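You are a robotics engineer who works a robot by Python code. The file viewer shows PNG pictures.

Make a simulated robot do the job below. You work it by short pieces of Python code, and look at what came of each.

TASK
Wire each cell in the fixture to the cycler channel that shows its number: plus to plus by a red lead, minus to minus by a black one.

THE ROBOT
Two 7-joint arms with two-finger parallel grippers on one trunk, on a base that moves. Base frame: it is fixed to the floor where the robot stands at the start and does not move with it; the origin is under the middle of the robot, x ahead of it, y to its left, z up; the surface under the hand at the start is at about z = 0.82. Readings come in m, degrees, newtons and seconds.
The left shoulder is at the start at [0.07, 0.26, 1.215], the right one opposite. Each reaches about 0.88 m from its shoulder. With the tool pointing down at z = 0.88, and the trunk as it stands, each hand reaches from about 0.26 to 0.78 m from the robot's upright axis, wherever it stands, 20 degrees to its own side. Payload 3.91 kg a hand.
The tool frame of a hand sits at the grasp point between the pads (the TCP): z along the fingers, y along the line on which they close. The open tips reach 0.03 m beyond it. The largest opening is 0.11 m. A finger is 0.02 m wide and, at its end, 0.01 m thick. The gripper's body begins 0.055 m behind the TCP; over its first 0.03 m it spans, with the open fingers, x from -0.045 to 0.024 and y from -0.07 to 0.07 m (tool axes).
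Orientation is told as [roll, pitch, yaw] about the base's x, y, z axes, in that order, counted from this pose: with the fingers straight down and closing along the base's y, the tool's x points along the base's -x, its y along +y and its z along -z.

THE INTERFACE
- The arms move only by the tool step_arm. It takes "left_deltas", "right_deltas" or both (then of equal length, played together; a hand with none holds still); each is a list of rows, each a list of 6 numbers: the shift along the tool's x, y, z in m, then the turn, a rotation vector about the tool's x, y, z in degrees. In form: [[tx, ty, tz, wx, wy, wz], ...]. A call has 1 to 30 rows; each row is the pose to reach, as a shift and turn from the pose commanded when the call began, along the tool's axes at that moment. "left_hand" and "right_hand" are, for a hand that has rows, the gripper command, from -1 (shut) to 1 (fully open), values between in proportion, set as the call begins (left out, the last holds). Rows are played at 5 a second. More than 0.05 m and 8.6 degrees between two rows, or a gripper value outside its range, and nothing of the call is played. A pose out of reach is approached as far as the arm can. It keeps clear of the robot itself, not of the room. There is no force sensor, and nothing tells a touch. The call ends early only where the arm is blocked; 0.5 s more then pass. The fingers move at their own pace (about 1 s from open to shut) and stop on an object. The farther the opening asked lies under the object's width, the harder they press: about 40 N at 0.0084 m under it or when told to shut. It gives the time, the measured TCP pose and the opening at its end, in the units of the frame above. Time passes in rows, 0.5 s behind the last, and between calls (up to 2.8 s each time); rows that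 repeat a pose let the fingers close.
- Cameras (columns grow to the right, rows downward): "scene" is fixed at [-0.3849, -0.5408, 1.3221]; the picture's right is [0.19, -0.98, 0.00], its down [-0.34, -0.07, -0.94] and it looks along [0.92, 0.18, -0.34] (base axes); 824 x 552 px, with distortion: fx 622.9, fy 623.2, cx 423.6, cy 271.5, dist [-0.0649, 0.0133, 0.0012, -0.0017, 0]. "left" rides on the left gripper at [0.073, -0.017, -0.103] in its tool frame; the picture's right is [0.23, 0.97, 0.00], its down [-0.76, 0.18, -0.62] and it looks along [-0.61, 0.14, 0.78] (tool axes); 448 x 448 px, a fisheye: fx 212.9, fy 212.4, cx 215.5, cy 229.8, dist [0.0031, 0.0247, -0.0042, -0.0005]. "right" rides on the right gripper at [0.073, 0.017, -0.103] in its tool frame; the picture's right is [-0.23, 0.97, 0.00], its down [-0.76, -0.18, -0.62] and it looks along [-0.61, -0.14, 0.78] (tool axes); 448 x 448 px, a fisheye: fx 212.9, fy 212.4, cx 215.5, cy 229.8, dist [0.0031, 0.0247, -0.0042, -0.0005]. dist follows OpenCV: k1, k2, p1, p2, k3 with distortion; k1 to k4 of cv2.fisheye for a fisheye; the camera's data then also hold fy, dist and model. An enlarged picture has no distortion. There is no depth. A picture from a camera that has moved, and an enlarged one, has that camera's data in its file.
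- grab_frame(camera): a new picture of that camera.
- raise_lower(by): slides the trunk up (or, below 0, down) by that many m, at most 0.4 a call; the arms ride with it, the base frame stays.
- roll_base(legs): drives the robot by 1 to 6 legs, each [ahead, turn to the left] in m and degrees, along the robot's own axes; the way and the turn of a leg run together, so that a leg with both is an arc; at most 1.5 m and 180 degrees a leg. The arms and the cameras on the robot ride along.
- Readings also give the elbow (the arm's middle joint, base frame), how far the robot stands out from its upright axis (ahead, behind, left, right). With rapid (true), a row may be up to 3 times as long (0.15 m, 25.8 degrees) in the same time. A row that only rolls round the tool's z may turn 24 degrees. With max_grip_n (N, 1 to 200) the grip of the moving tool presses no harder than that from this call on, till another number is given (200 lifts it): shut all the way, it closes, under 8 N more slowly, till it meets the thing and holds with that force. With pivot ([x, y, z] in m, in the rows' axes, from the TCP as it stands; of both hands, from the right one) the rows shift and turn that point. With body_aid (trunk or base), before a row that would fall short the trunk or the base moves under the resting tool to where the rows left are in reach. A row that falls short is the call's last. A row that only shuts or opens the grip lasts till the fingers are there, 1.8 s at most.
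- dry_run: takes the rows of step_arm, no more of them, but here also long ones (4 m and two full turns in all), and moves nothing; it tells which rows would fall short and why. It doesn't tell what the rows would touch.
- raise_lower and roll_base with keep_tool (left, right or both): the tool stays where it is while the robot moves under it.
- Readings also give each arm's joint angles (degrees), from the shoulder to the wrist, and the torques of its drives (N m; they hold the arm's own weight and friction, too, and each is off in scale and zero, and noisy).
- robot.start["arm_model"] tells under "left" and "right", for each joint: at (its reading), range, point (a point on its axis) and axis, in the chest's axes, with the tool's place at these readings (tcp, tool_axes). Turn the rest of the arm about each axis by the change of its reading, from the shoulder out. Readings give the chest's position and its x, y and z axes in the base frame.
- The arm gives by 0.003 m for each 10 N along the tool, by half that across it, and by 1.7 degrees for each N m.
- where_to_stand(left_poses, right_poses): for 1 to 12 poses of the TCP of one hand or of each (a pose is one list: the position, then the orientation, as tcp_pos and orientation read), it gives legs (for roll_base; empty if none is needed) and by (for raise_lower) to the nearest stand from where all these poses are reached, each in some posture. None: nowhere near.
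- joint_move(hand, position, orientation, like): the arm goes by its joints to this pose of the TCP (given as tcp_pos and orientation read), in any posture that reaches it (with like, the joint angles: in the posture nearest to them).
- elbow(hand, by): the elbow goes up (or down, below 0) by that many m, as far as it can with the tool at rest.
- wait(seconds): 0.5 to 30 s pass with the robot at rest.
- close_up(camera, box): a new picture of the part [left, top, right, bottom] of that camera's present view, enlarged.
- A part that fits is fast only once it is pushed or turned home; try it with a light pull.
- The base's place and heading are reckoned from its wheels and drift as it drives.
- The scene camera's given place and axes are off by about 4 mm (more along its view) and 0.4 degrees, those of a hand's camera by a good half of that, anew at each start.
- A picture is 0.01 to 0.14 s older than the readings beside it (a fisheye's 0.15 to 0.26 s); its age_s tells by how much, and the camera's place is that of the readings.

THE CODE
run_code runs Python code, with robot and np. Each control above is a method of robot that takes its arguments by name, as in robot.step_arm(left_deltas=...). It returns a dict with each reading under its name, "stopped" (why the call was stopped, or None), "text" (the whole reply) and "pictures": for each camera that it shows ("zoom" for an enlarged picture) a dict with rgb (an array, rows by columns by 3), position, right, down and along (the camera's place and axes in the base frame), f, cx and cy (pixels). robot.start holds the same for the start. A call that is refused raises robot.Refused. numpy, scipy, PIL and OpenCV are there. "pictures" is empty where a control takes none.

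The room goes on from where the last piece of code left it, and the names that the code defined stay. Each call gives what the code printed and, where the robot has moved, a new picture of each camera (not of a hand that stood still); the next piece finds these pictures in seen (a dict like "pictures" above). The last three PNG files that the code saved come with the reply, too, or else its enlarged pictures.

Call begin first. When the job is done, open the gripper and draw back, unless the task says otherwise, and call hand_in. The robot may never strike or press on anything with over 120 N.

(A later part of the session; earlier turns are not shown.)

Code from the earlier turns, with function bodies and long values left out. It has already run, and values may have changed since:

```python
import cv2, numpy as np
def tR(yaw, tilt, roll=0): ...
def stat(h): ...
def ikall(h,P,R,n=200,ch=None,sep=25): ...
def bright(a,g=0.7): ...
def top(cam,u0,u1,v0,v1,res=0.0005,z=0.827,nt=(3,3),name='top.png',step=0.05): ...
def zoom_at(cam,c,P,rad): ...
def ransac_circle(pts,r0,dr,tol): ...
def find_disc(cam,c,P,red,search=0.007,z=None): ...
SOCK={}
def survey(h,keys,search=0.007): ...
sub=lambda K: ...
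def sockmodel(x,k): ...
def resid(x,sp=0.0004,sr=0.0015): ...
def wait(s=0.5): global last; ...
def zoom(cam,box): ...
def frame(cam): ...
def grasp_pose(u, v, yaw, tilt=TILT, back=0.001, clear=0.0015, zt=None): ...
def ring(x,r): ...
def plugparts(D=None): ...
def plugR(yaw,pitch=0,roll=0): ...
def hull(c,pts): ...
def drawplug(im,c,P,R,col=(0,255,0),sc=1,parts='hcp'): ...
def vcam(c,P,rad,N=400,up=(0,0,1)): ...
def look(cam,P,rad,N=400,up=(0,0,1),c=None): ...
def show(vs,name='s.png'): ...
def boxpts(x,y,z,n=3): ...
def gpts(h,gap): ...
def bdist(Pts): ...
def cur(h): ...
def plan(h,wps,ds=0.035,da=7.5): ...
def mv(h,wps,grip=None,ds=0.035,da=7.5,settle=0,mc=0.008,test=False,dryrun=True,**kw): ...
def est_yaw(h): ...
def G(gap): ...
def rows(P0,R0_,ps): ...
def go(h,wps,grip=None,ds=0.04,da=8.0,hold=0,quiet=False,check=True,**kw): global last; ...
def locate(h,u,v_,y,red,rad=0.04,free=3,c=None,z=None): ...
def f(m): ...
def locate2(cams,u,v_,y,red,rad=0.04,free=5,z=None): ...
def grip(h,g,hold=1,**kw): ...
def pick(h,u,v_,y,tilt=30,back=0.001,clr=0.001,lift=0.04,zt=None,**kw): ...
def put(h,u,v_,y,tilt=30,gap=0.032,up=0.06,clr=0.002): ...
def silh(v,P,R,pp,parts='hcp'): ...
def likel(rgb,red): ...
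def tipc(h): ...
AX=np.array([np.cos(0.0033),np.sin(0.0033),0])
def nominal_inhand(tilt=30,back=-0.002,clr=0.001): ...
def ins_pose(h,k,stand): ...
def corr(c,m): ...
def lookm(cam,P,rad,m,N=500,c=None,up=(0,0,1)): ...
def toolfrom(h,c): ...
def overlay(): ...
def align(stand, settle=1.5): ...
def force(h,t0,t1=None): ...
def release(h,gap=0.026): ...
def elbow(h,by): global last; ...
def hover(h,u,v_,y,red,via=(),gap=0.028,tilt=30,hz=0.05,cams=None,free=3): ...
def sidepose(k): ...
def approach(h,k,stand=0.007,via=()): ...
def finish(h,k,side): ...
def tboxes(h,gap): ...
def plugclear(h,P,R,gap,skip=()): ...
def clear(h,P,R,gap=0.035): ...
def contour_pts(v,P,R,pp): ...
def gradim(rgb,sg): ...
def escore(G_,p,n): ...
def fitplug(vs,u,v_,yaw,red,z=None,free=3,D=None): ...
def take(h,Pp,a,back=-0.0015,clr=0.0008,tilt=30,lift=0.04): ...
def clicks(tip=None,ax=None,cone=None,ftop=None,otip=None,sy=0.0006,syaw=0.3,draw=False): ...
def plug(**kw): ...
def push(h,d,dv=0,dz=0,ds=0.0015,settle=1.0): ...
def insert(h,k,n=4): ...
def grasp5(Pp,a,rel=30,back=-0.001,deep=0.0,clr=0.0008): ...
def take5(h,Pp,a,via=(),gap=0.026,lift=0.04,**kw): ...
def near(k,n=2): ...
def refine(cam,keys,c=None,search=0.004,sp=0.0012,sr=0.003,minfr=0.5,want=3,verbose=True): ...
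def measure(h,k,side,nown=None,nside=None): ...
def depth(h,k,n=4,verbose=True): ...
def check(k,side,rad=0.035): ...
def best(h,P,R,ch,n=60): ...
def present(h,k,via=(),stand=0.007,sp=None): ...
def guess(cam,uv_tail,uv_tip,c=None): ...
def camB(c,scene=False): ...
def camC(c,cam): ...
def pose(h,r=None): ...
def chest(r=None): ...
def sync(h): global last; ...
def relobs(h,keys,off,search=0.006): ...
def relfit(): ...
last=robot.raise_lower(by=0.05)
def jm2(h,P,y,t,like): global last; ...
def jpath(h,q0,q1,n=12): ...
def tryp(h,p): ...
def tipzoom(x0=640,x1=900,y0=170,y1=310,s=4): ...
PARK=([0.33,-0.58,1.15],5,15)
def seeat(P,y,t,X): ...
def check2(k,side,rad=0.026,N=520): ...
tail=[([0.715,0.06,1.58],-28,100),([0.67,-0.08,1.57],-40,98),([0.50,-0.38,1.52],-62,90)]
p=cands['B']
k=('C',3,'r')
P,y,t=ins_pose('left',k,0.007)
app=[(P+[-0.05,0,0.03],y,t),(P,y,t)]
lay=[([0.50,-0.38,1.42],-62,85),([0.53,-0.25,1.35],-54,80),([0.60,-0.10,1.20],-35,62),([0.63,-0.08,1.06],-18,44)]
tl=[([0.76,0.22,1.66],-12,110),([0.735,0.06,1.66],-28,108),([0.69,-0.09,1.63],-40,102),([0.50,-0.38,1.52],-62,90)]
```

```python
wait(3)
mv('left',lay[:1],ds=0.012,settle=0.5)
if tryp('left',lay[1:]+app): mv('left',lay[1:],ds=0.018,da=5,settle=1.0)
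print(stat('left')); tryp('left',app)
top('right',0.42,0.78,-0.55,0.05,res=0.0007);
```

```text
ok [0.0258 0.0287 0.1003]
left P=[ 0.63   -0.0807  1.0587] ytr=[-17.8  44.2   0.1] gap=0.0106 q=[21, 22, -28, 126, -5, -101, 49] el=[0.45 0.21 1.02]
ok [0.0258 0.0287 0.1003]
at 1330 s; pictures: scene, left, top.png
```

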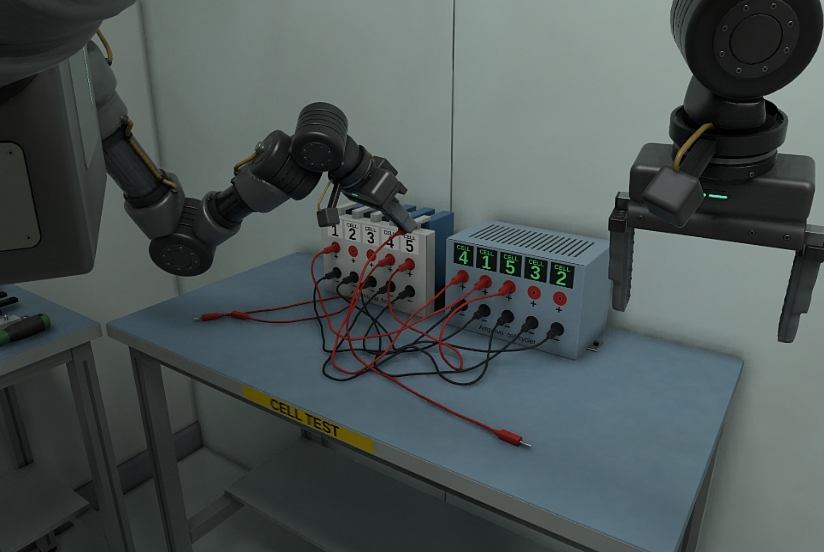

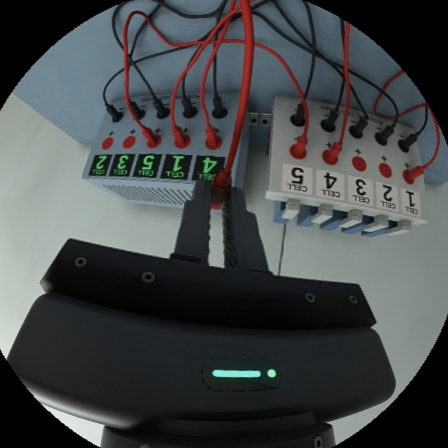

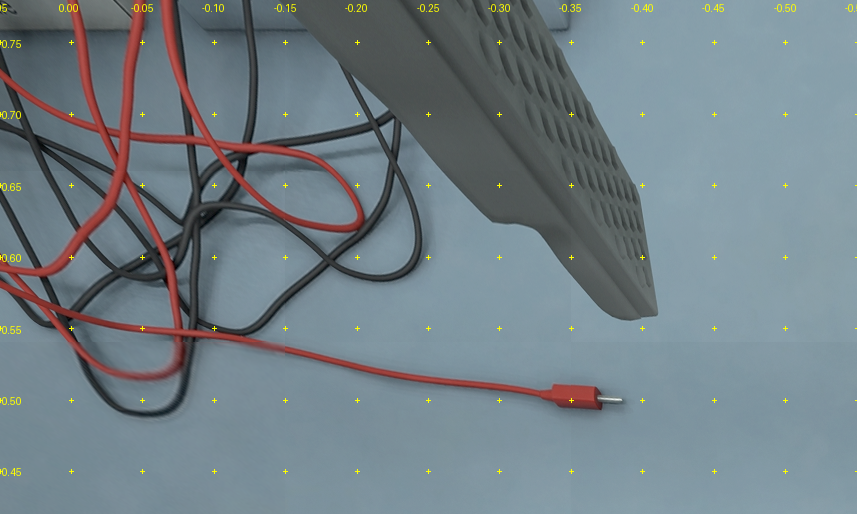

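```python
present('left',('C',3,'r'),sp=([0.62,-0.47,1.03],65,32)); tipzoom()
```

```text
left P=[ 0.7108 -0.2627  0.9529] ytr=[ 0.1 29.8  0.2] gap=0.0106 q=[46, 0, -39, 61, -3, -86, 68] el=[0.48 0.01 1.1 ]
DRY 10 right hand would fall short: row 10 (row 10: joint 3 at its end (1 is at the shoulder); short by 0.004 m and 1.0 degrees; the last pose is in reach with the trunk moved by -0.05 m; with body_aid the robot looks for a place from which the rows are in reach)
Traceback (most recent call last):
  File "code180", line 1, in <module>
    present('left',('C',3,'r'),sp=([0.62,-0.47,1.03],65,32)); tipzoom()
    ~~~~~~~^^^^^^^^^^^^^^^^^^^^^^^^^^^^^^^^^^^^^^^^^^^^^^^^^
  File "code115", line 6, in present
    sync(s); mv(s,[w],grip=1,settle=1.5)
             ~~^^^^^^^^^^^^^^^^^^^^^^^^^
  File "code24", line 39, in mv
    if not t.startswith('every'): print('DRY',len(sub_),t); raise Stop()
                                                            ^^^^^^^^^^^^
Stop
at 1335 s; pictures: scene, left
```

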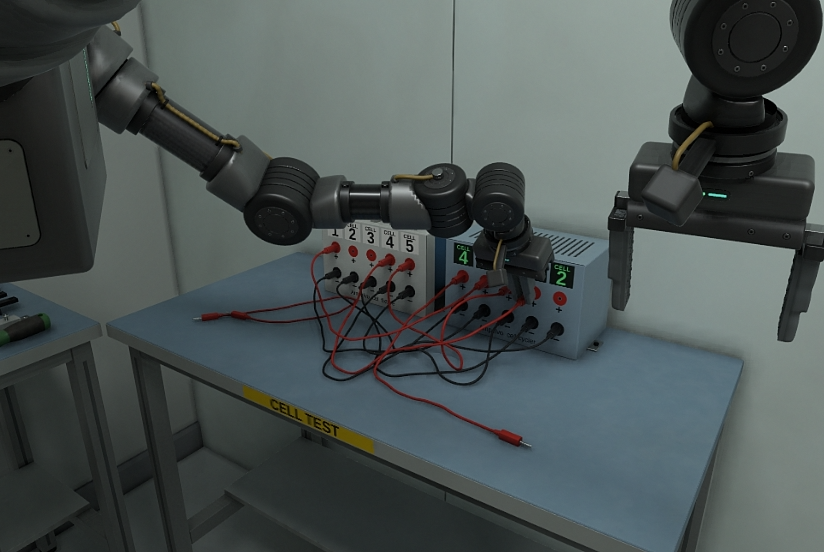

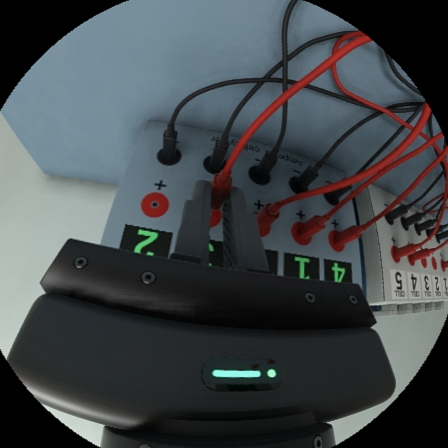

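```python
for w in [([0.60,-0.46,1.03],55,30),([0.59,-0.45,1.03],50,30),([0.58,-0.44,1.03],48,30)]:
    print(w,seeat(*w,SOCK[('C',3,'r')]-AX*0.01))
    if tryp('right',[w]): mv('right',[w],grip=1,settle=1.5); break
print(stat('right')); measure('left',('C',3,'r'),'right'); tipzoom()
```

```text
([0.6, -0.46, 1.03], 55, 30) (array([227., 220.]), array([-0.234, -0.28 ,  0.16 ]))
ok [0.2052 0.1647 0.1777]
right P=[ 0.6023 -0.4585  1.0289] ytr=[55.1 29.9  0.1] gap=0.1098 q=[88, 4, -119, 33, -47, 45, 50] el=[ 0.29 -0.46  1.31]
left discs ['C4r', 'C1r', 'C3k'] corr [ 0.4  0.4  1.2 -0.8  0.4  0. ] res 0.5
right discs ['C3r', 'C4r', 'C3k'] corr [-0.4  0.1 -0.3 -0.   0.7 -0.7] res 0.4
tool-cmd [ 2.1  0.6 -0.1] [ 0.08 29.95  0.15] tip-sock [-5.   0.6 -0.2]
at 1340 s; pictures: scene, right, s.png, tz.png
```

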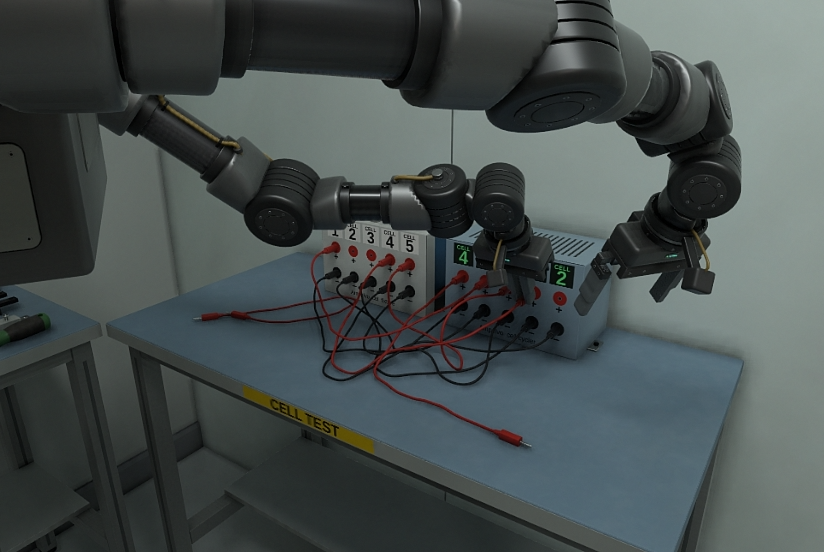

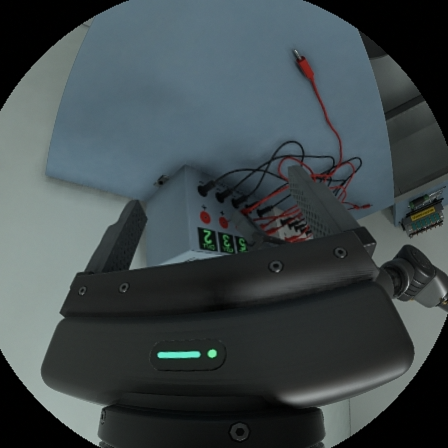

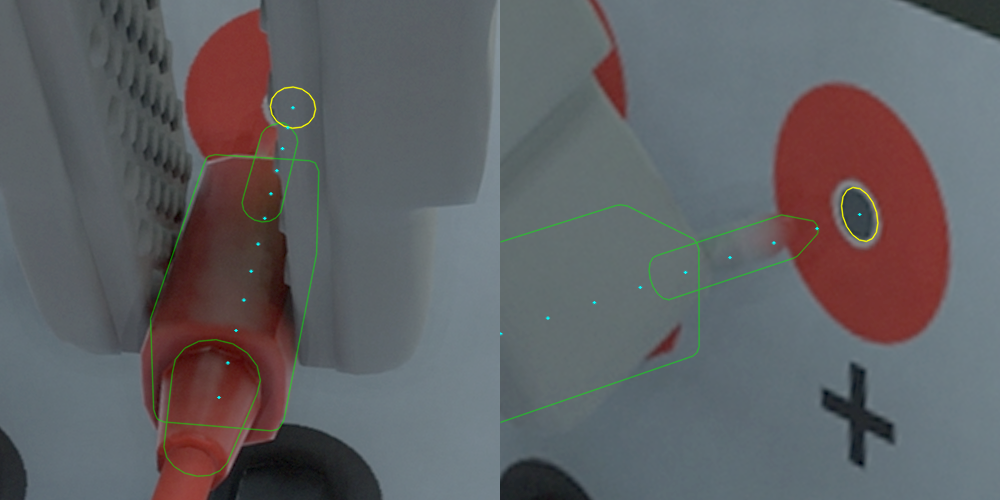

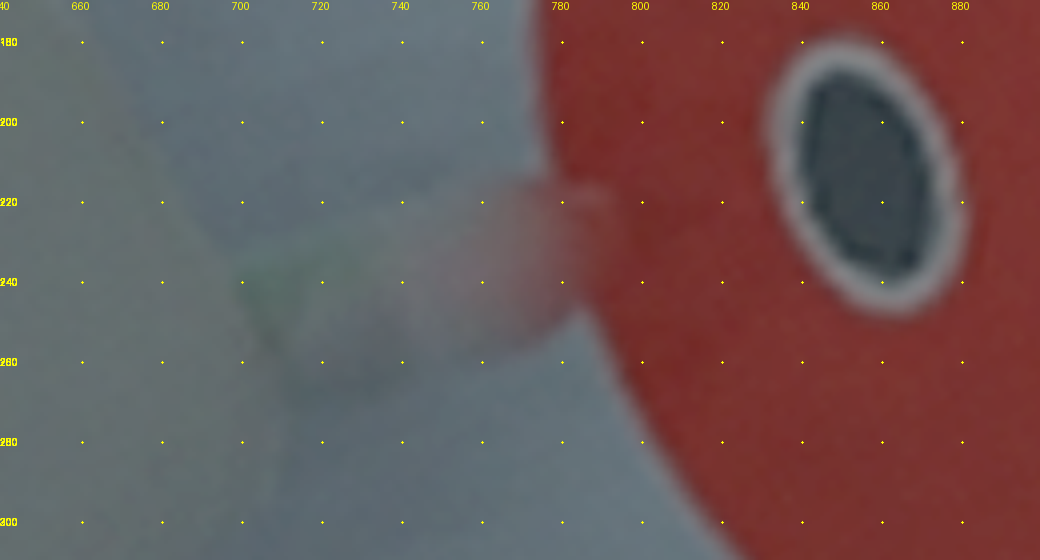

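```python
plug(tip=(795,227),ax=(720,249),cone=(188,459),ftop=157)
```

```text
dx [ 1.4   0.25 -1.42  0.12 -0.04] res [-0.3 -0.3 -0.7  0.2  0.  -0.8  0.4  0.3 -0.3  0.  -0.1] p [ 2.5  0.9 28.4]
tip-sock [-6.89  0.81  0.43] yaw,pitch [0.  0.1]
tip mm [[-2.1, 0.1, 0.2], [4.5, 0.4, -0.2], [11.1, 0.4, -0.2], [17.8, 0.4, -0.2], [18.0, 0.4, -0.2], [18.0, 0.4, -0.3]] lag [2.9 4.8 6.7]
seated 18.0, after light pull 17.9 (pull 1.1 mm)
at 1360 s; pictures: scene, left, s.png
```

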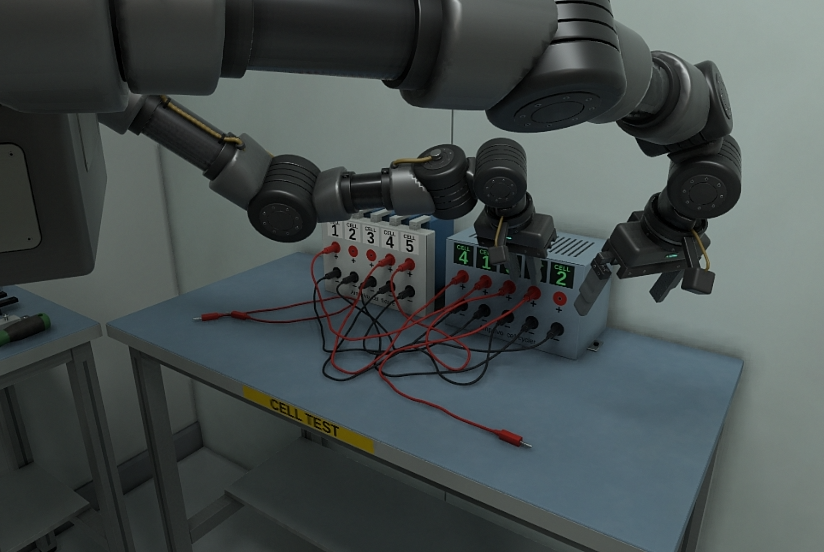

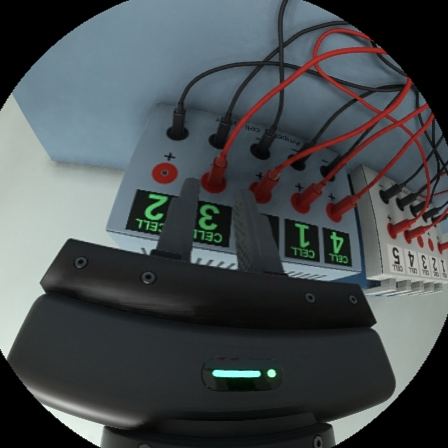

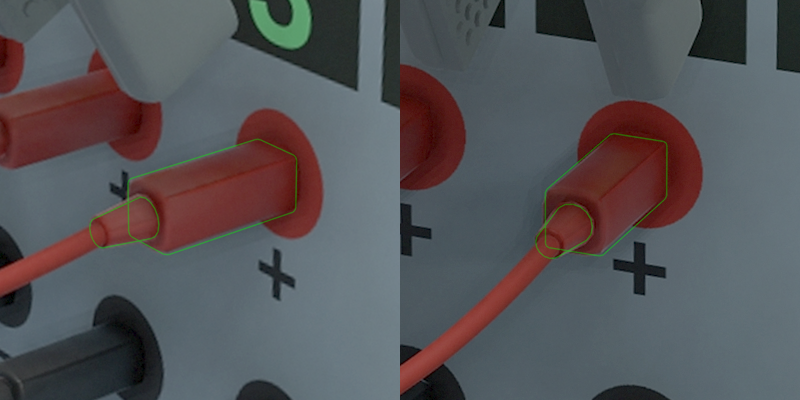

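```python
mv('right',[([0.50,-0.52,1.10],30,20),PARK])
Pp,a,im=hover('left',0.502,-0.354,-94,True,via=[([0.62,-0.26,1.02],-20,32),([0.54,-0.30,0.97],-60,30)]); show([im])
```

```text
left P=[ 0.5019 -0.3374  0.9031] ytr=[-94.   29.9   0.1] gap=0.0275 q=[33, -8, -20, 69, -64, -64, 26] el=[0.41 0.01 1.05]
plug [ 0.5021 -0.3547  0.8269] [-94.7   0.    0. ] 1.2
at 1368 s; pictures: scene, right, left, s.png
```

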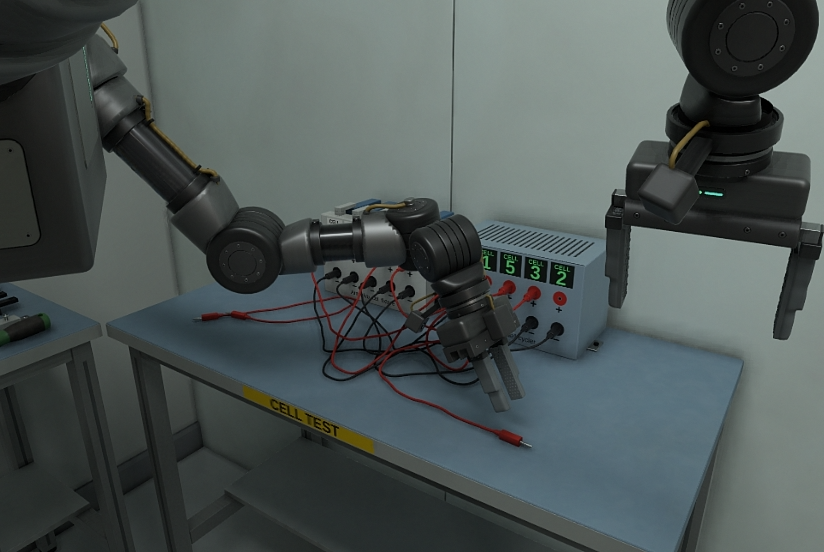

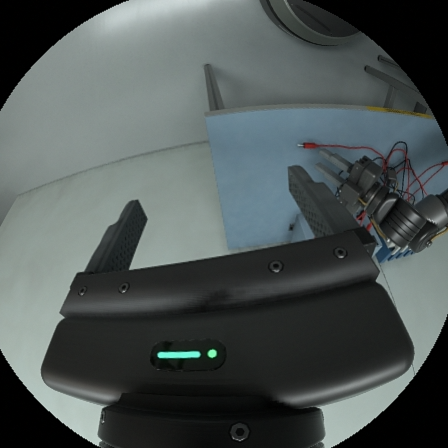

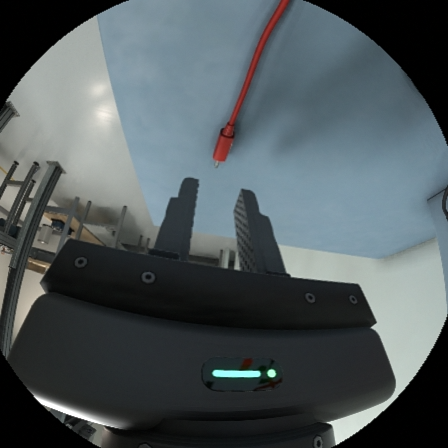

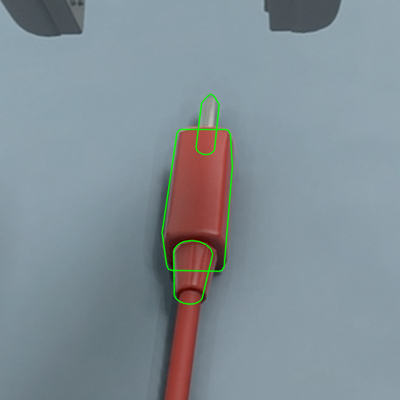

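```python
take('left',Pp,a,back=-0.001,clr=0.001)
k=('F',2,'r'); P,y,t=ins_pose('left',k,0.007); app=[(P+[-0.05,0,0.03],y,t),(P,y,t)]
p=[([0.54,-0.29,1.0],-50,35),([0.62,-0.14,1.04],-10,45),([0.65,0.02,1.03],0,40)]
for i in range(3):
    if not tryp('left',p[i:]+app): break
    mv('left',p[i:i+1],ds=0.02,da=5); print(stat('left'))
wait(1.0)
show([bright(look('scene',[0.62,-0.05,0.92],0.25,N=700)['rgb'])])
```

```text
at [ 0.0007 -0.0005 -0.0013]
gap 0.011
left P=[ 0.5045 -0.3405  0.8928] ytr=[-94.5  29.9   0.1] gap=0.011 q=[33, -7, -22, 67, -61, -62, 24] el=[0.41 0.01 1.05]
ok [0.0246 0.0297 0.0563]
left P=[ 0.541  -0.2897  0.9986] ytr=[-50.1  35.2  -0.1] gap=0.011 q=[26, -7, -22, 98, -48, -89, 53] el=[0.37 0.04 1.02]
ok [0.0246 0.0297 0.1002]
left P=[ 0.6193 -0.1393  1.0394] ytr=[-10.1  45.    0.1] gap=0.011 q=[27, 13, -30, 115, -38, -107, 85] el=[0.45 0.14 1.03]
ok [0.0246 0.0297 0.1002]
left P=[0.651  0.0215 1.0311] ytr=[ 0.2 40.   0.2] gap=0.0106 q=[11, 15, -4, 127, -27, -106, 61] el=[0.38 0.21 0.99]
at 1381 s; pictures: scene, left, s.png
```

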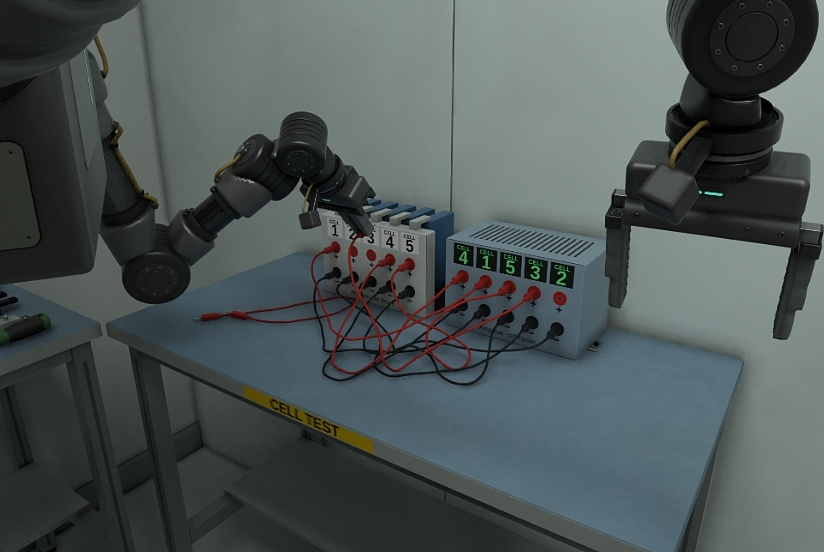

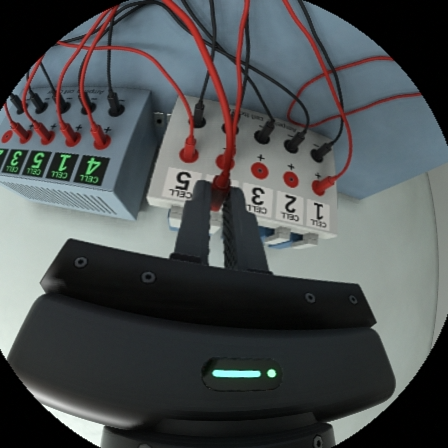

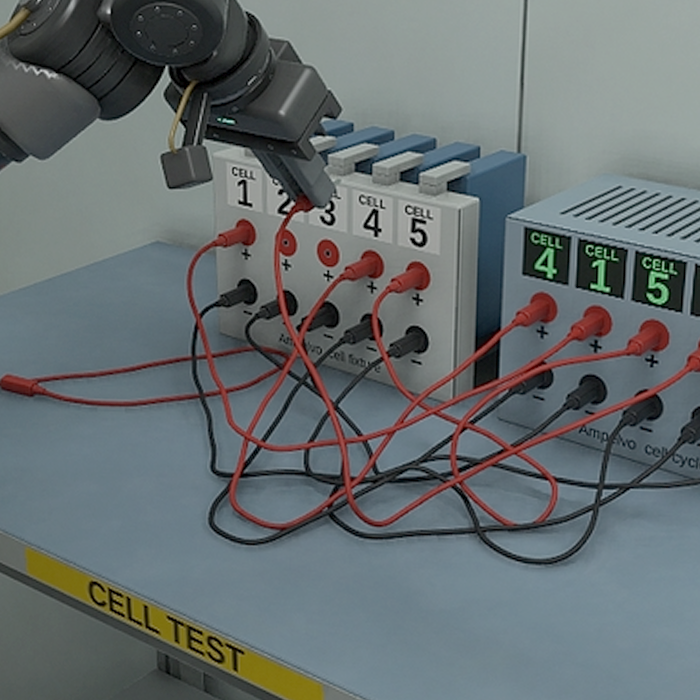

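```python
mv('right',[([0.52,-0.36,1.10],40,20)])
present('left',('F',2,'r'),sp=([0.64,-0.12,1.03],62,42)); tipzoom()
```

```text
left P=[0.7099 0.0846 0.9523] ytr=[ 0.1 30.   0.1] gap=0.0106 q=[9, 11, 14, 110, -19, -93, 37] el=[0.36 0.2  0.98]
left discs ['F1r', 'F3r', 'F0r'] corr [-0.   0.5  0.7 -0.6 -0.2 -0.1] res 0.6
right discs ['F2r', 'F3r', 'F4r'] corr [-0.1  0.5 -0.4  0.2  1.2 -1.1] res 0.3
tool-cmd [ 1.2  1.4 -0.3] [ 0.04 30.    0.01] tip-sock [-5.8  1.2 -0.3]
at 1392 s; pictures: scene, right, left, s.png, tz.png
```

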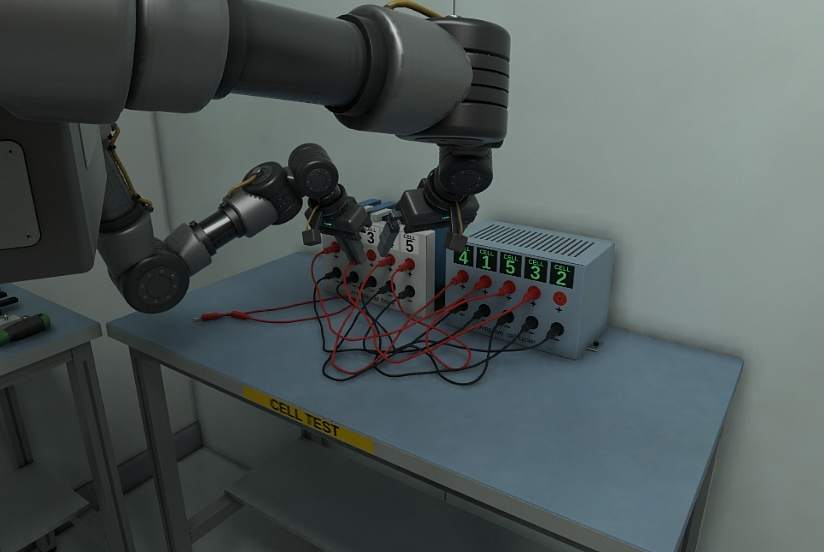

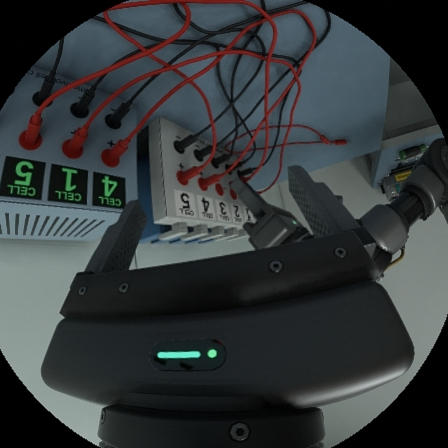

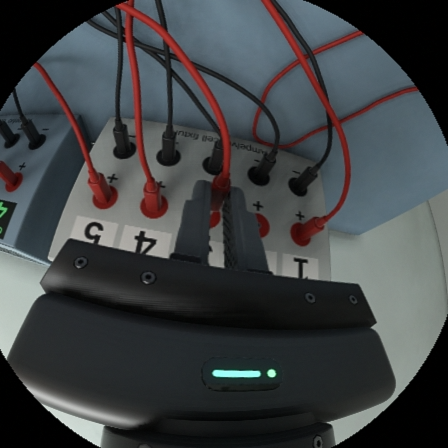

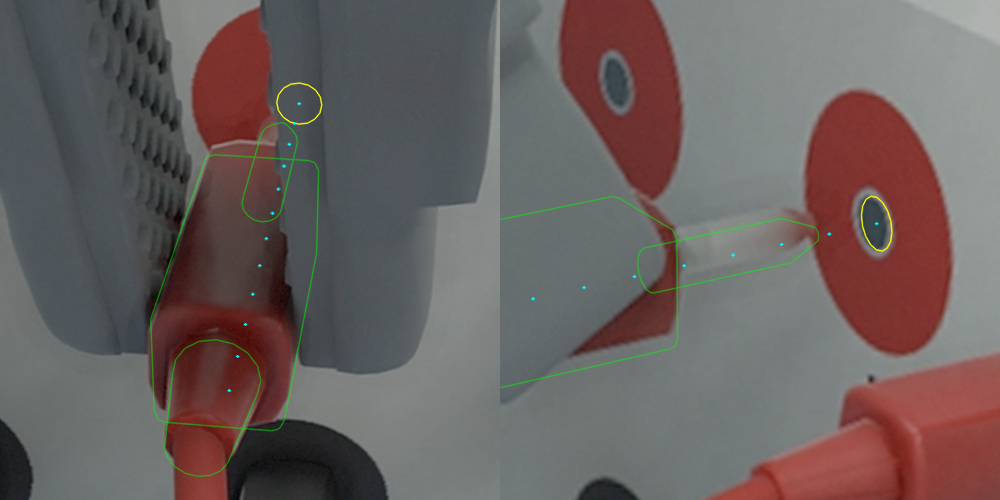

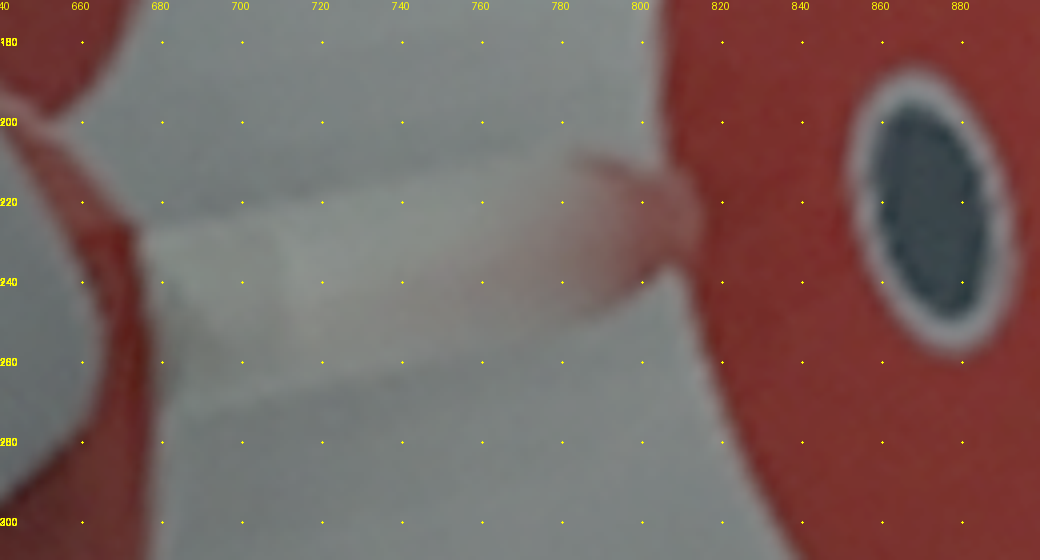

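```python
plug(tip=(814,224),ax=(690,248.5),cone=(198,439),ftop=142)
```

```text
dx [-0.46 -0.09 -1.   -0.05  0.  ] res [-0.2 -0.3 -0.5 -0.1 -0.1 -0.4 -0.1 -0.1 -0.2 -0.   0. ] p [ 0.6  0.5 28.8]
tip-sock [-5.88  1.16  0.76] yaw,pitch [ 0.  -0.1]
tip mm [[-1.7, 0.0, 0.0], [4.7, -0.1, -0.0], [10.9, -0.1, -0.0], [17.4, -0.0, -0.1], [17.4, -0.0, -0.1]] lag [3.4 5.3]
seated 17.4, after light pull 17.3 (pull 1.1 mm)
at 1410 s; pictures: scene, left, s.png
```

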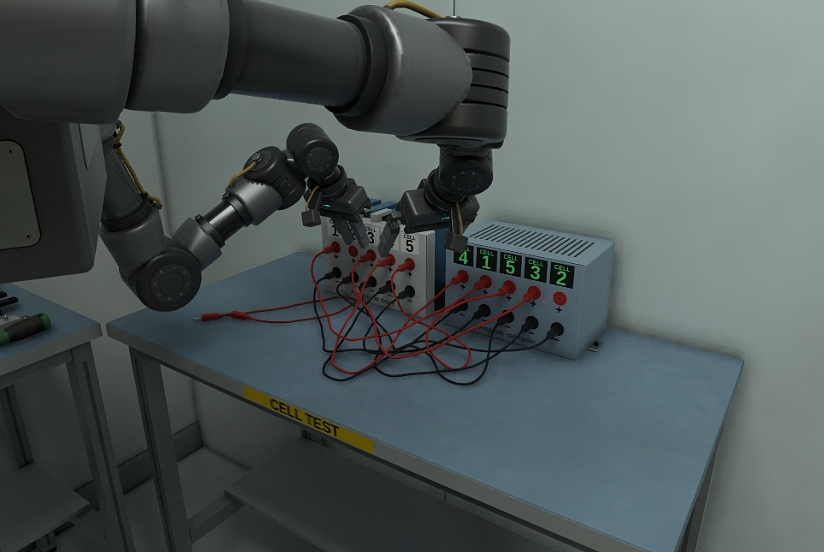

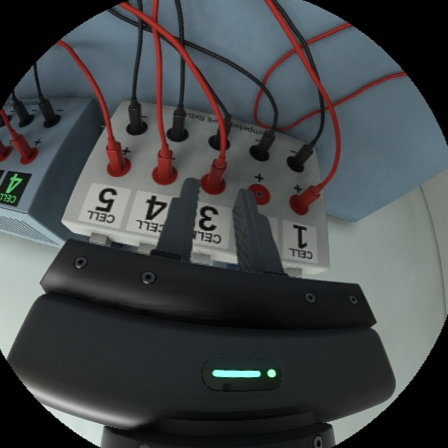

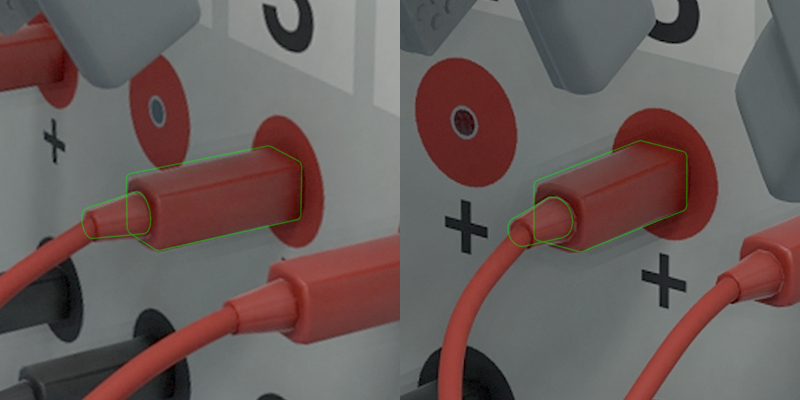

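```python
mv('right',[([0.52,-0.36,1.10],40,20),PARK])
mv('left',[([0.66,0.12,1.02],0,36),([0.64,0.28,0.99],10,32)],settle=1.2); print(stat('left'))
Pa,aa,im1=locate2(['left','scene'],0.53,0.295,147,True,free=3); show([im1])
P,R=grasp_pose(Pa[0],Pa[1],aa[0],30)
for q,el,mg in ikall('left',P,R)[:6]: print('   ',q.round(0),el.round(2),round(mg,1))
end=[(P+[0,0,0.05],aa[0],30),(P,aa[0],30)]
for n,p in dict(A=[([0.64,0.34,0.95],40,30),([0.60,0.34,0.93],90,30)],B=[([0.70,0.36,0.95],30,35),([0.64,0.38,0.95],80,40)],C=[([0.70,0.36,0.95],20,20),([0.62,0.34,0.93],80,15)]).items():
    print(n); tryp('left',p+end)
```

```text
left P=[0.64   0.281  0.9889] ytr=[ 9.8 31.8 -0.1] gap=0.0254 q=[6, 0, 49, 128, 2, -100, -10] el=[0.3  0.17 0.97]
plug [0.5422 0.2884 0.8269] [126.   0.   0.] 0.75
    [ 75.  -4. 127. 100.  41.   6. -25.] [ 0.55 -0.01  1.23] 19.4
    [  77.   54. -132.   96.  -67.   -3.  -69.] [0.6  0.31 1.27] 15.3
    [ 60. -10. 102.  96.  67.  -3. -15.] [ 0.5  -0.02  1.15] 12.9
    [  63.   58. -106.   94.  -81.  -10.  -73.] [0.57 0.34 1.23] 3.2
A
DRY 19 left hand would fall short: row 12, 13, 14, 15, 16, 17, 18, 19 (row 12: joint 6 at its end (1 is at the shoulder); short by 0.008 m and 9.0 degrees; another posture of the arm reaches the last pose; with body_aid the robot looks for a place from which the rows are in reach)
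B
DRY 20 left hand would fall short: row 12, 13, 14, 15, 16, 17, 18, 19, 20 (row 12: joint 6 at its end (1 is at the shoulder); short by 0.013 m and 4.0 degrees; another posture of the arm reaches the last pose; with body_aid the robot looks for a place from which the rows are in reach)
C
DRY 22 left hand would fall short: row 14, 15, 16, 17, 18, 19, 20, 21, 22 (row 14: joint 6 at its end (1 is at the shoulder); short by 0.014 m and 7.0 degrees; another posture of the arm reaches the last pose; with body_aid the robot looks for a place from which the rows are in reach)
at 1417 s; pictures: scene, right, left, s.png
```

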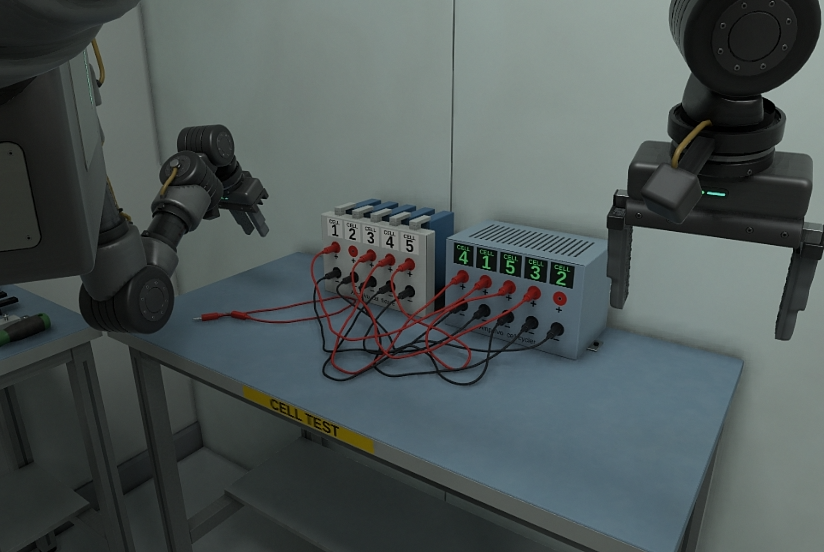

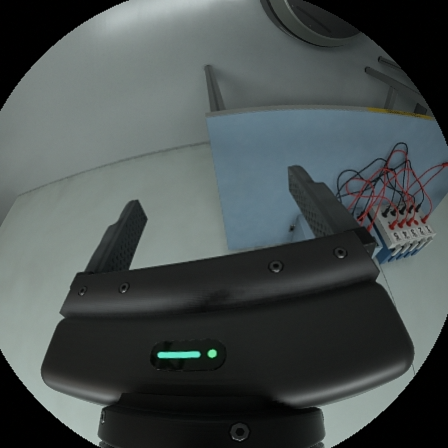

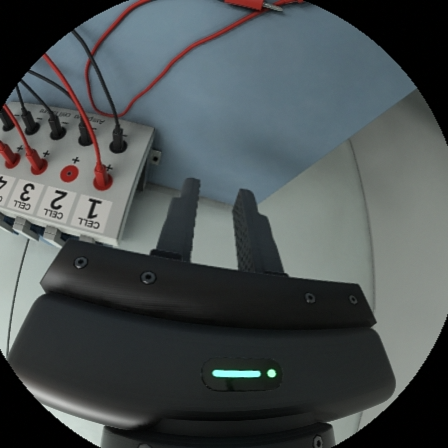

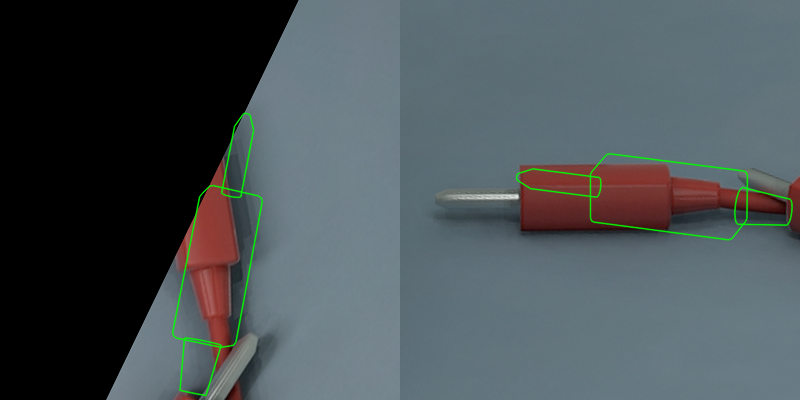

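```python
q0=np.array(last['left_joint angles'])
for P,y,t in [([0.60,0.22,1.02],-60,25),([0.58,0.25,1.0],-120,25),([0.56,0.28,1.0],-213,30)]:
    print(P,y,t)
    for q,el,mg in ikall('left',P,tR(y,t))[:6]:
        Pj,Rj,e,cl=jpath('left',q0,q,24); print('   ',q.round(0),el.round(2),round(mg,1),'| umax %.2f zmin %.2f elz %.2f'%(Pj[:,0].max(),Pj[:,2].min(),e[:,2].min()),cl.min(0).round(2))
```

```text
[0.6, 0.22, 1.02] -60 25
    [-39.  76.  32. 127. -65. -13.  84.] [0.42 0.51 1.27] 17.0 | umax 0.74 zmin 0.99 elz 0.97 [0.07 0.05 0.14]
    [113.  29. 130. 127.  62. -13.  94.] [0.61 0.2  1.45] 16.9 | umax 0.71 zmin 0.99 elz 0.97 [0.07 0.06 0.13]
    [ 113.   98. -130.  127.  -53.  -12.   85.] [0.43 0.51 1.31] 16.7 | umax 0.78 zmin 0.99 elz 0.97 [0.07 0.04 0.14]
    [  79.   96. -102.  127.  -46.  -12.   86.] [0.44 0.51 1.34] 16.6 | umax 0.78 zmin 0.99 elz 0.97 [0.07 0.04 0.14]
    [ 52.  96. -77. 127. -42. -11.  86.] [0.44 0.51 1.35] 16.6 | umax 0.78 zmin 0.99 elz 0.97 [0.07 0.04 0.14]
    [ 23.  98. -53. 128. -36. -11.  86.] [0.45 0.5  1.37] 16.5 | umax 0.78 zmin 0.99 elz 0.97 [0.07 0.03 0.14]
[0.58, 0.25, 1.0] -120 25
    [-20.  95.  -9. 112. -52.  18.  24.] [0.48 0.48 1.36] 32.3 | umax 0.79 zmin 0.99 elz 0.97 [0.07 0.03 0.13]
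    [-35. 113. -17. 113. -21.  21.  31.] [0.52 0.43 1.44] 30.9 | umax 0.79 zmin 0.99 elz 0.97 [0.07 0.04 0.13]
    [ 18.  91. -40. 111. -60.  16.  22.] [0.47 0.49 1.34] 24.4 | umax 0.80 zmin 0.99 elz 0.97 [0.06 0.03 0.13]
    [ 43.  90. -65. 111. -60.  16.  22.] [0.47 0.49 1.33] 24.0 | umax 0.80 zmin 0.99 elz 0.97 [0.07 0.03 0.14]
    [ 72.  90. -94. 111. -60.  16.  22.] [0.47 0.49 1.33] 23.6 | umax 0.80 zmin 0.99 elz 0.97 [0.07 0.03 0.14]
    [ 103.   90. -125.  111.  -61.   16.   22.] [0.47 0.49 1.33] 22.4 | umax 0.80 zmin 0.99 elz 0.97 [0.07 0.04 0.14]
[0.56, 0.28, 1.0] -213 30
    [ 96.   3. 122. 112.  46.  22. -24.] [0.59 0.02 1.37] 25.0 | umax 0.72 zmin 0.99 elz 0.97 [0.07 0.06 0.13]
    [ 80.  -3. 100. 109.  74.  16. -18.] [ 0.57 -0.    1.27] 10.0 | umax 0.72 zmin 0.99 elz 0.97 [0.07 0.05 0.12]
    [108.  12. 140. 113.  19.  25. -30.] [0.6  0.08 1.43] 6.8 | umax 0.72 zmin 0.99 elz 0.97 [0.07 0.06 0.13]
    [ 107.   64. -141.  109.  -78.   15.  -53.] [0.57 0.37 1.37] 6.2 | umax 0.78 zmin 0.99 elz 0.97 [0.06 0.04 0.13]
    [-61. 130.   8. 111. -51.  21. -48.] [0.59 0.31 1.44] 5.4 | umax 0.78 zmin 0.99 elz 0.97 [0.06 0.02 0.13]
    [-61. 145. -11. 113. -25.  24. -42.] [0.6  0.22 1.47] 1.8 | umax 0.79 zmin 0.98 elz 0.97 [0.06 0.01 0.12]
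at 1417 s; pictures: none, as the robot has not moved
```

```python
mv('left',[([0.68,0.28,1.12],5,55)]); print(stat('left'))
q0=np.array(last['left_joint angles'])
for P,y,t in [([0.56,0.25,1.10],-120,25),([0.56,0.25,1.10],-170,25)]:
    print(P,y,t)
    for q,el,mg in ikall('left',P,tR(y,t))[:7]:
        Pj,Rj,e,cl=jpath('left',q0,q,24); print('   ',q.round(0),el.round(2),round(mg,1),'| umax %.2f zmin %.2f elz %.2f'%(Pj[:,0].max(),Pj[:,2].min(),e[:,2].min()),cl.min(0).round(2))
```

```text
left P=[0.679  0.2797 1.119 ] ytr=[ 5.  55.2  0.1] gap=0.0254 q=[19, -1, 52, 138, 15, -97, -35] el=[0.38 0.12 0.99]
[0.56, 0.25, 1.1] -120 25
    [ 24. 102. -37. 122. -61.  25.  31.] [0.44 0.5  1.41] 21.8 | umax 0.77 zmin 1.10 elz 0.99 [0.15 0.1  0.23]
    [128.  26. 121. 123.  50.  26.  45.] [0.57 0.2  1.54] 21.5 | umax 0.71 zmin 1.07 elz 0.99 [0.17 0.1  0.2 ]
    [ -2. 116. -30. 123. -36.  27.  34.] [0.46 0.46 1.49] 21.1 | umax 0.76 zmin 1.10 elz 0.99 [0.15 0.1  0.23]
    [-18. 130. -36. 123.  -9.  28.  37.] [0.49 0.39 1.55] 17.4 | umax 0.76 zmin 1.09 elz 0.99 [0.14 0.1  0.22]
    [ 51.  98. -55. 122. -71.  24.  30.] [0.44 0.51 1.37] 12.8 | umax 0.76 zmin 1.10 elz 0.99 [0.16 0.1  0.24]
    [146.  37. 135. 123.  19.  28.  41.] [0.53 0.3  1.57] 12.5 | umax 0.71 zmin 1.06 elz 0.99 [0.17 0.1  0.19]
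    [ 76.  96. -77. 121. -76.  23.  30.] [0.44 0.51 1.35] 7.5 | umax 0.76 zmin 1.10 elz 0.99 [0.17 0.1  0.25]
[0.56, 0.25, 1.1] -170 25
    [114.  10. 116. 117.  56.  33.   9.] [0.58 0.08 1.48] 26.6 | umax 0.71 zmin 1.07 elz 0.99 [0.16 0.1  0.2 ]
    [-29. 120.  -1. 118. -54.  34. -12.] [0.52 0.4  1.49] 26.4 | umax 0.77 zmin 1.09 elz 0.99 [0.14 0.1  0.22]
    [129.  19. 134. 119.  27.  36.   4.] [0.57 0.16 1.55] 13.2 | umax 0.71 zmin 1.07 elz 0.99 [0.16 0.1  0.19]
    [-33. 137. -19. 119. -24.  36.  -6.] [0.53 0.32 1.55] 10.0 | umax 0.77 zmin 1.09 elz 0.99 [0.14 0.1  0.21]
    [-38. 106.  25. 116. -78.  29. -15.] [0.52 0.44 1.42] 5.7 | umax 0.77 zmin 1.09 elz 0.99 [0.14 0.09 0.22]
    [100.   6. 100. 116.  82.  29.  12.] [0.6  0.05 1.4 ] 2.4 | umax 0.71 zmin 1.07 elz 0.99 [0.16 0.1  0.2 ]
    [ 136.   77. -146.  116.  -83.   28.  -16.] [0.51 0.45 1.4 ] 0.9 | umax 0.76 zmin 1.10 elz 0.99 [0.16 0.1  0.25]
at 1418 s; pictures: scene, left
```

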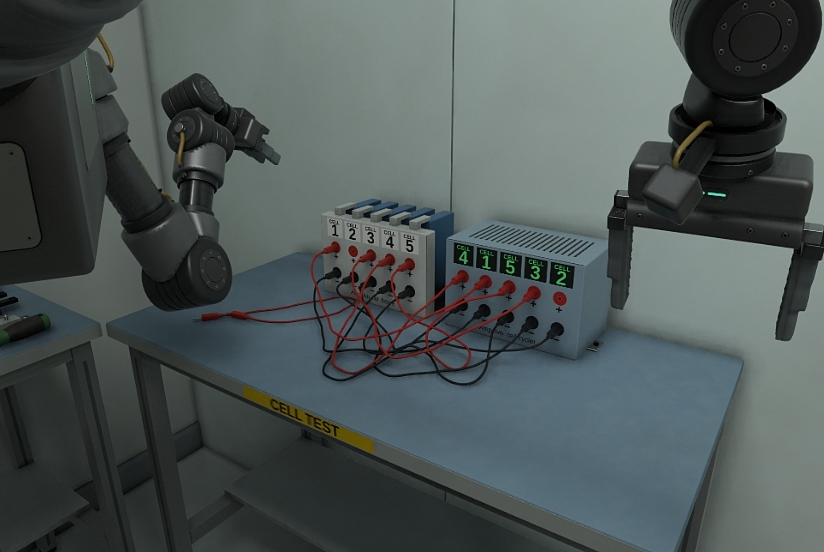

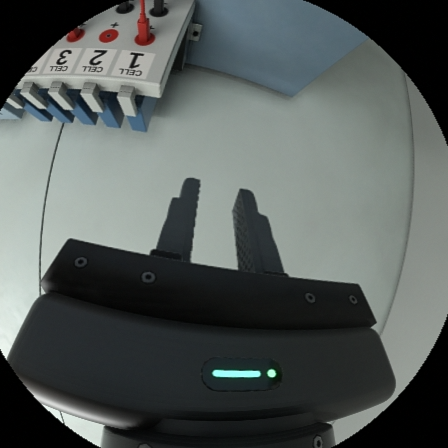

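```python
jm2('left',[0.56,0.25,1.10],-120,25,[76,96,-77,121,-76,23,30])
Pp,a,im=hover('left',0.53,0.295,-213,True,via=[([0.56,0.27,0.97],-150,25)]); show([im])
```

```text
None left P=[0.5596 0.2488 1.0997] ytr=[-120.1   25.1   -0.1] gap=0.0254 q=[60, 97, -62, 122, -75, 24, 31] el=[0.44 0.51 1.36]
left P=[0.5432 0.2871 0.9046] ytr=[146.7  30.   -0.3] gap=0.0273 q=[74, 66, -112, 100, -80, 3, -58] el=[0.57 0.38 1.27]
plug [0.5297 0.295  0.8269] [-214.2    0.     0. ] 1.2
at 1428 s; pictures: scene, left, s.png
```

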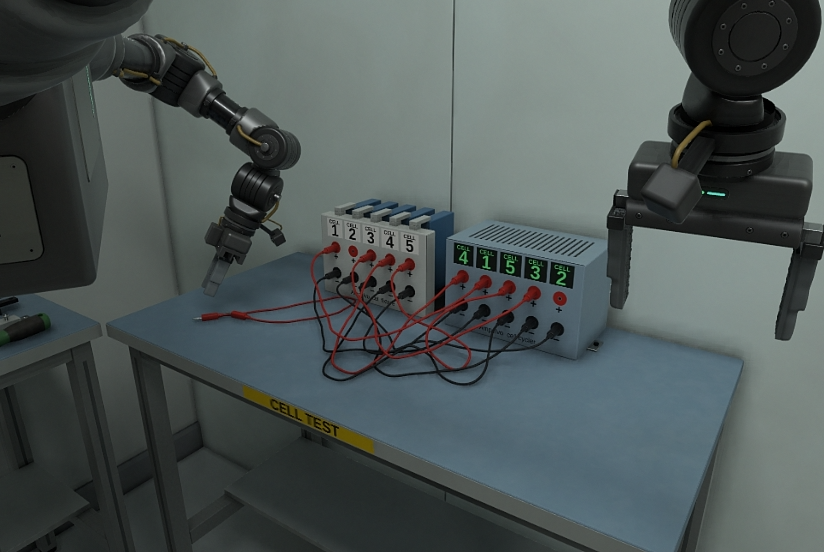

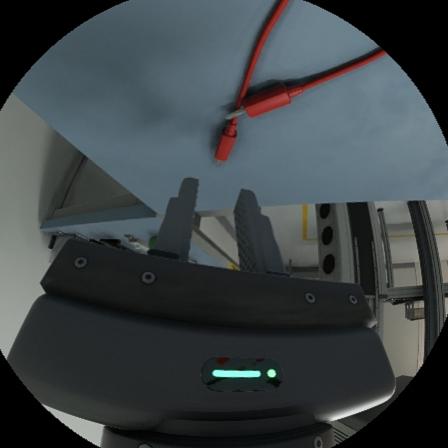

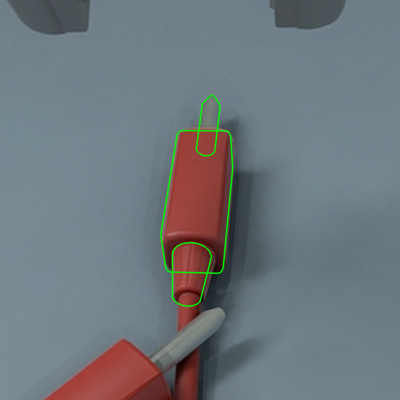

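```python
take('left',Pp,a,back=-0.001,clr=0.001)
cands={
'A':[([0.56,0.33,1.0],-200,30),([0.58,0.32,1.15],-160,30),([0.62,0.27,1.32],-115,40),([0.64,0.20,1.52],-90,55),([0.60,-0.10,1.56],-75,60),([0.50,-0.38,1.52],-70,60)],
'B':[([0.56,0.33,1.0],-200,30),([0.60,0.32,1.15],-160,35),([0.64,0.27,1.32],-125,50),([0.66,0.20,1.52],-105,70),([0.62,-0.10,1.56],-80,75),([0.50,-0.38,1.52],-70,75)],
}
for n,p in cands.items(): print(n); tryp('left',p[:4]); tryp('left',p)
```

```text
at [-0.0003 -0.      0.0004]
gap 0.0108
left P=[0.5407 0.2878 0.8932] ytr=[145.9  30.   -0.2] gap=0.0108 q=[76, 65, -117, 100, -77, 3, -58] el=[0.57 0.37 1.27]
A
DRY 24 left hand would fall short: row 5, 6, 7, 8, 9, 10, 11, 12, 13, 14, 15, 16, 17, 18, 19, 20, 21, 22, 23, 24 (row 5: joint 3, 5 at its end (1 is at the shoulder); short by 0.005 m and 1.0 degrees; another posture of the arm reaches the last pose; with body_aid the robot looks for a place from which the rows are in reach)
DRY 21 left hand would fall short: row 3, 4, 5, 6, 7, 8, 9, 10, 11, 12, 13, 14, 15, 16, 17 (row 3: joint 3, 5 at its end (1 is at the shoulder); short by 0.03 m and 8.0 degrees; another posture of the arm reaches the last pose; with body_aid the robot looks for a place from which the rows are in reach)
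B
DRY 23 left hand would fall short: row 5, 6, 7, 8, 9, 10, 11, 12, 13, 14, 15, 16, 17, 18, 19, 20, 21, 22, 23 (row 5: joint 3, 5 at its end (1 is at the shoulder); short by 0.004 m and 1.0 degrees; another posture of the arm reaches the last pose; with body_aid the robot looks for a place from which the rows are in reach)
DRY 21 left hand would fall short: row 3, 4, 5, 6, 7, 8, 9, 10, 11, 12, 13, 14, 15, 16 (row 3: joint 3, 5 at its end (1 is at the shoulder); short by 0.03 m and 8.0 degrees; another posture of the arm reaches the last pose; with body_aid the robot looks for a place from which the rows are in reach)
at 1433 s; pictures: scene, left
```

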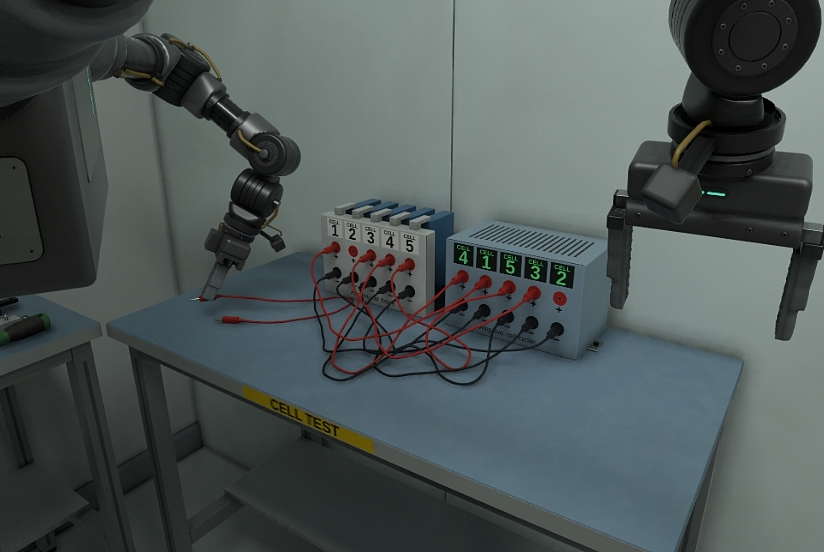

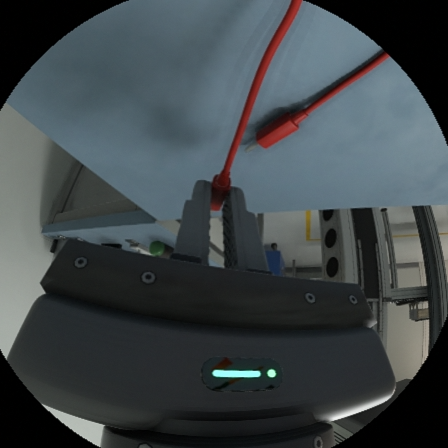

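```python
first=[([0.55,0.31,0.96],-190,27),([0.57,0.32,1.0],-140,22),([0.60,0.32,1.04],-90,25)]
tryp('left',first)
cands={
'A':[([0.63,0.28,1.18],-65,40),([0.66,0.20,1.35],-55,55),([0.68,0.12,1.54],-50,70),([0.62,-0.14,1.57],-55,70),([0.50,-0.38,1.52],-62,70)],
'B':[([0.66,0.30,1.18],-60,45),([0.70,0.24,1.35],-50,65),([0.71,0.18,1.56],-45,85),([0.66,-0.12,1.58],-50,85),([0.50,-0.38,1.52],-62,85)],
}
for n,p in cands.items(): print(n); tryp('left',first+p[:3]); tryp('left',first+p)
```

```text
ok [0.0727 0.1705 0.0576]
A
ok [0.0727 0.1609 0.0576]
ok [0.0727 0.1609 0.0576]
B
ok [0.0727 0.1548 0.0576]
ok [0.0727 0.1548 0.0576]
at 1433 s; pictures: scene
```

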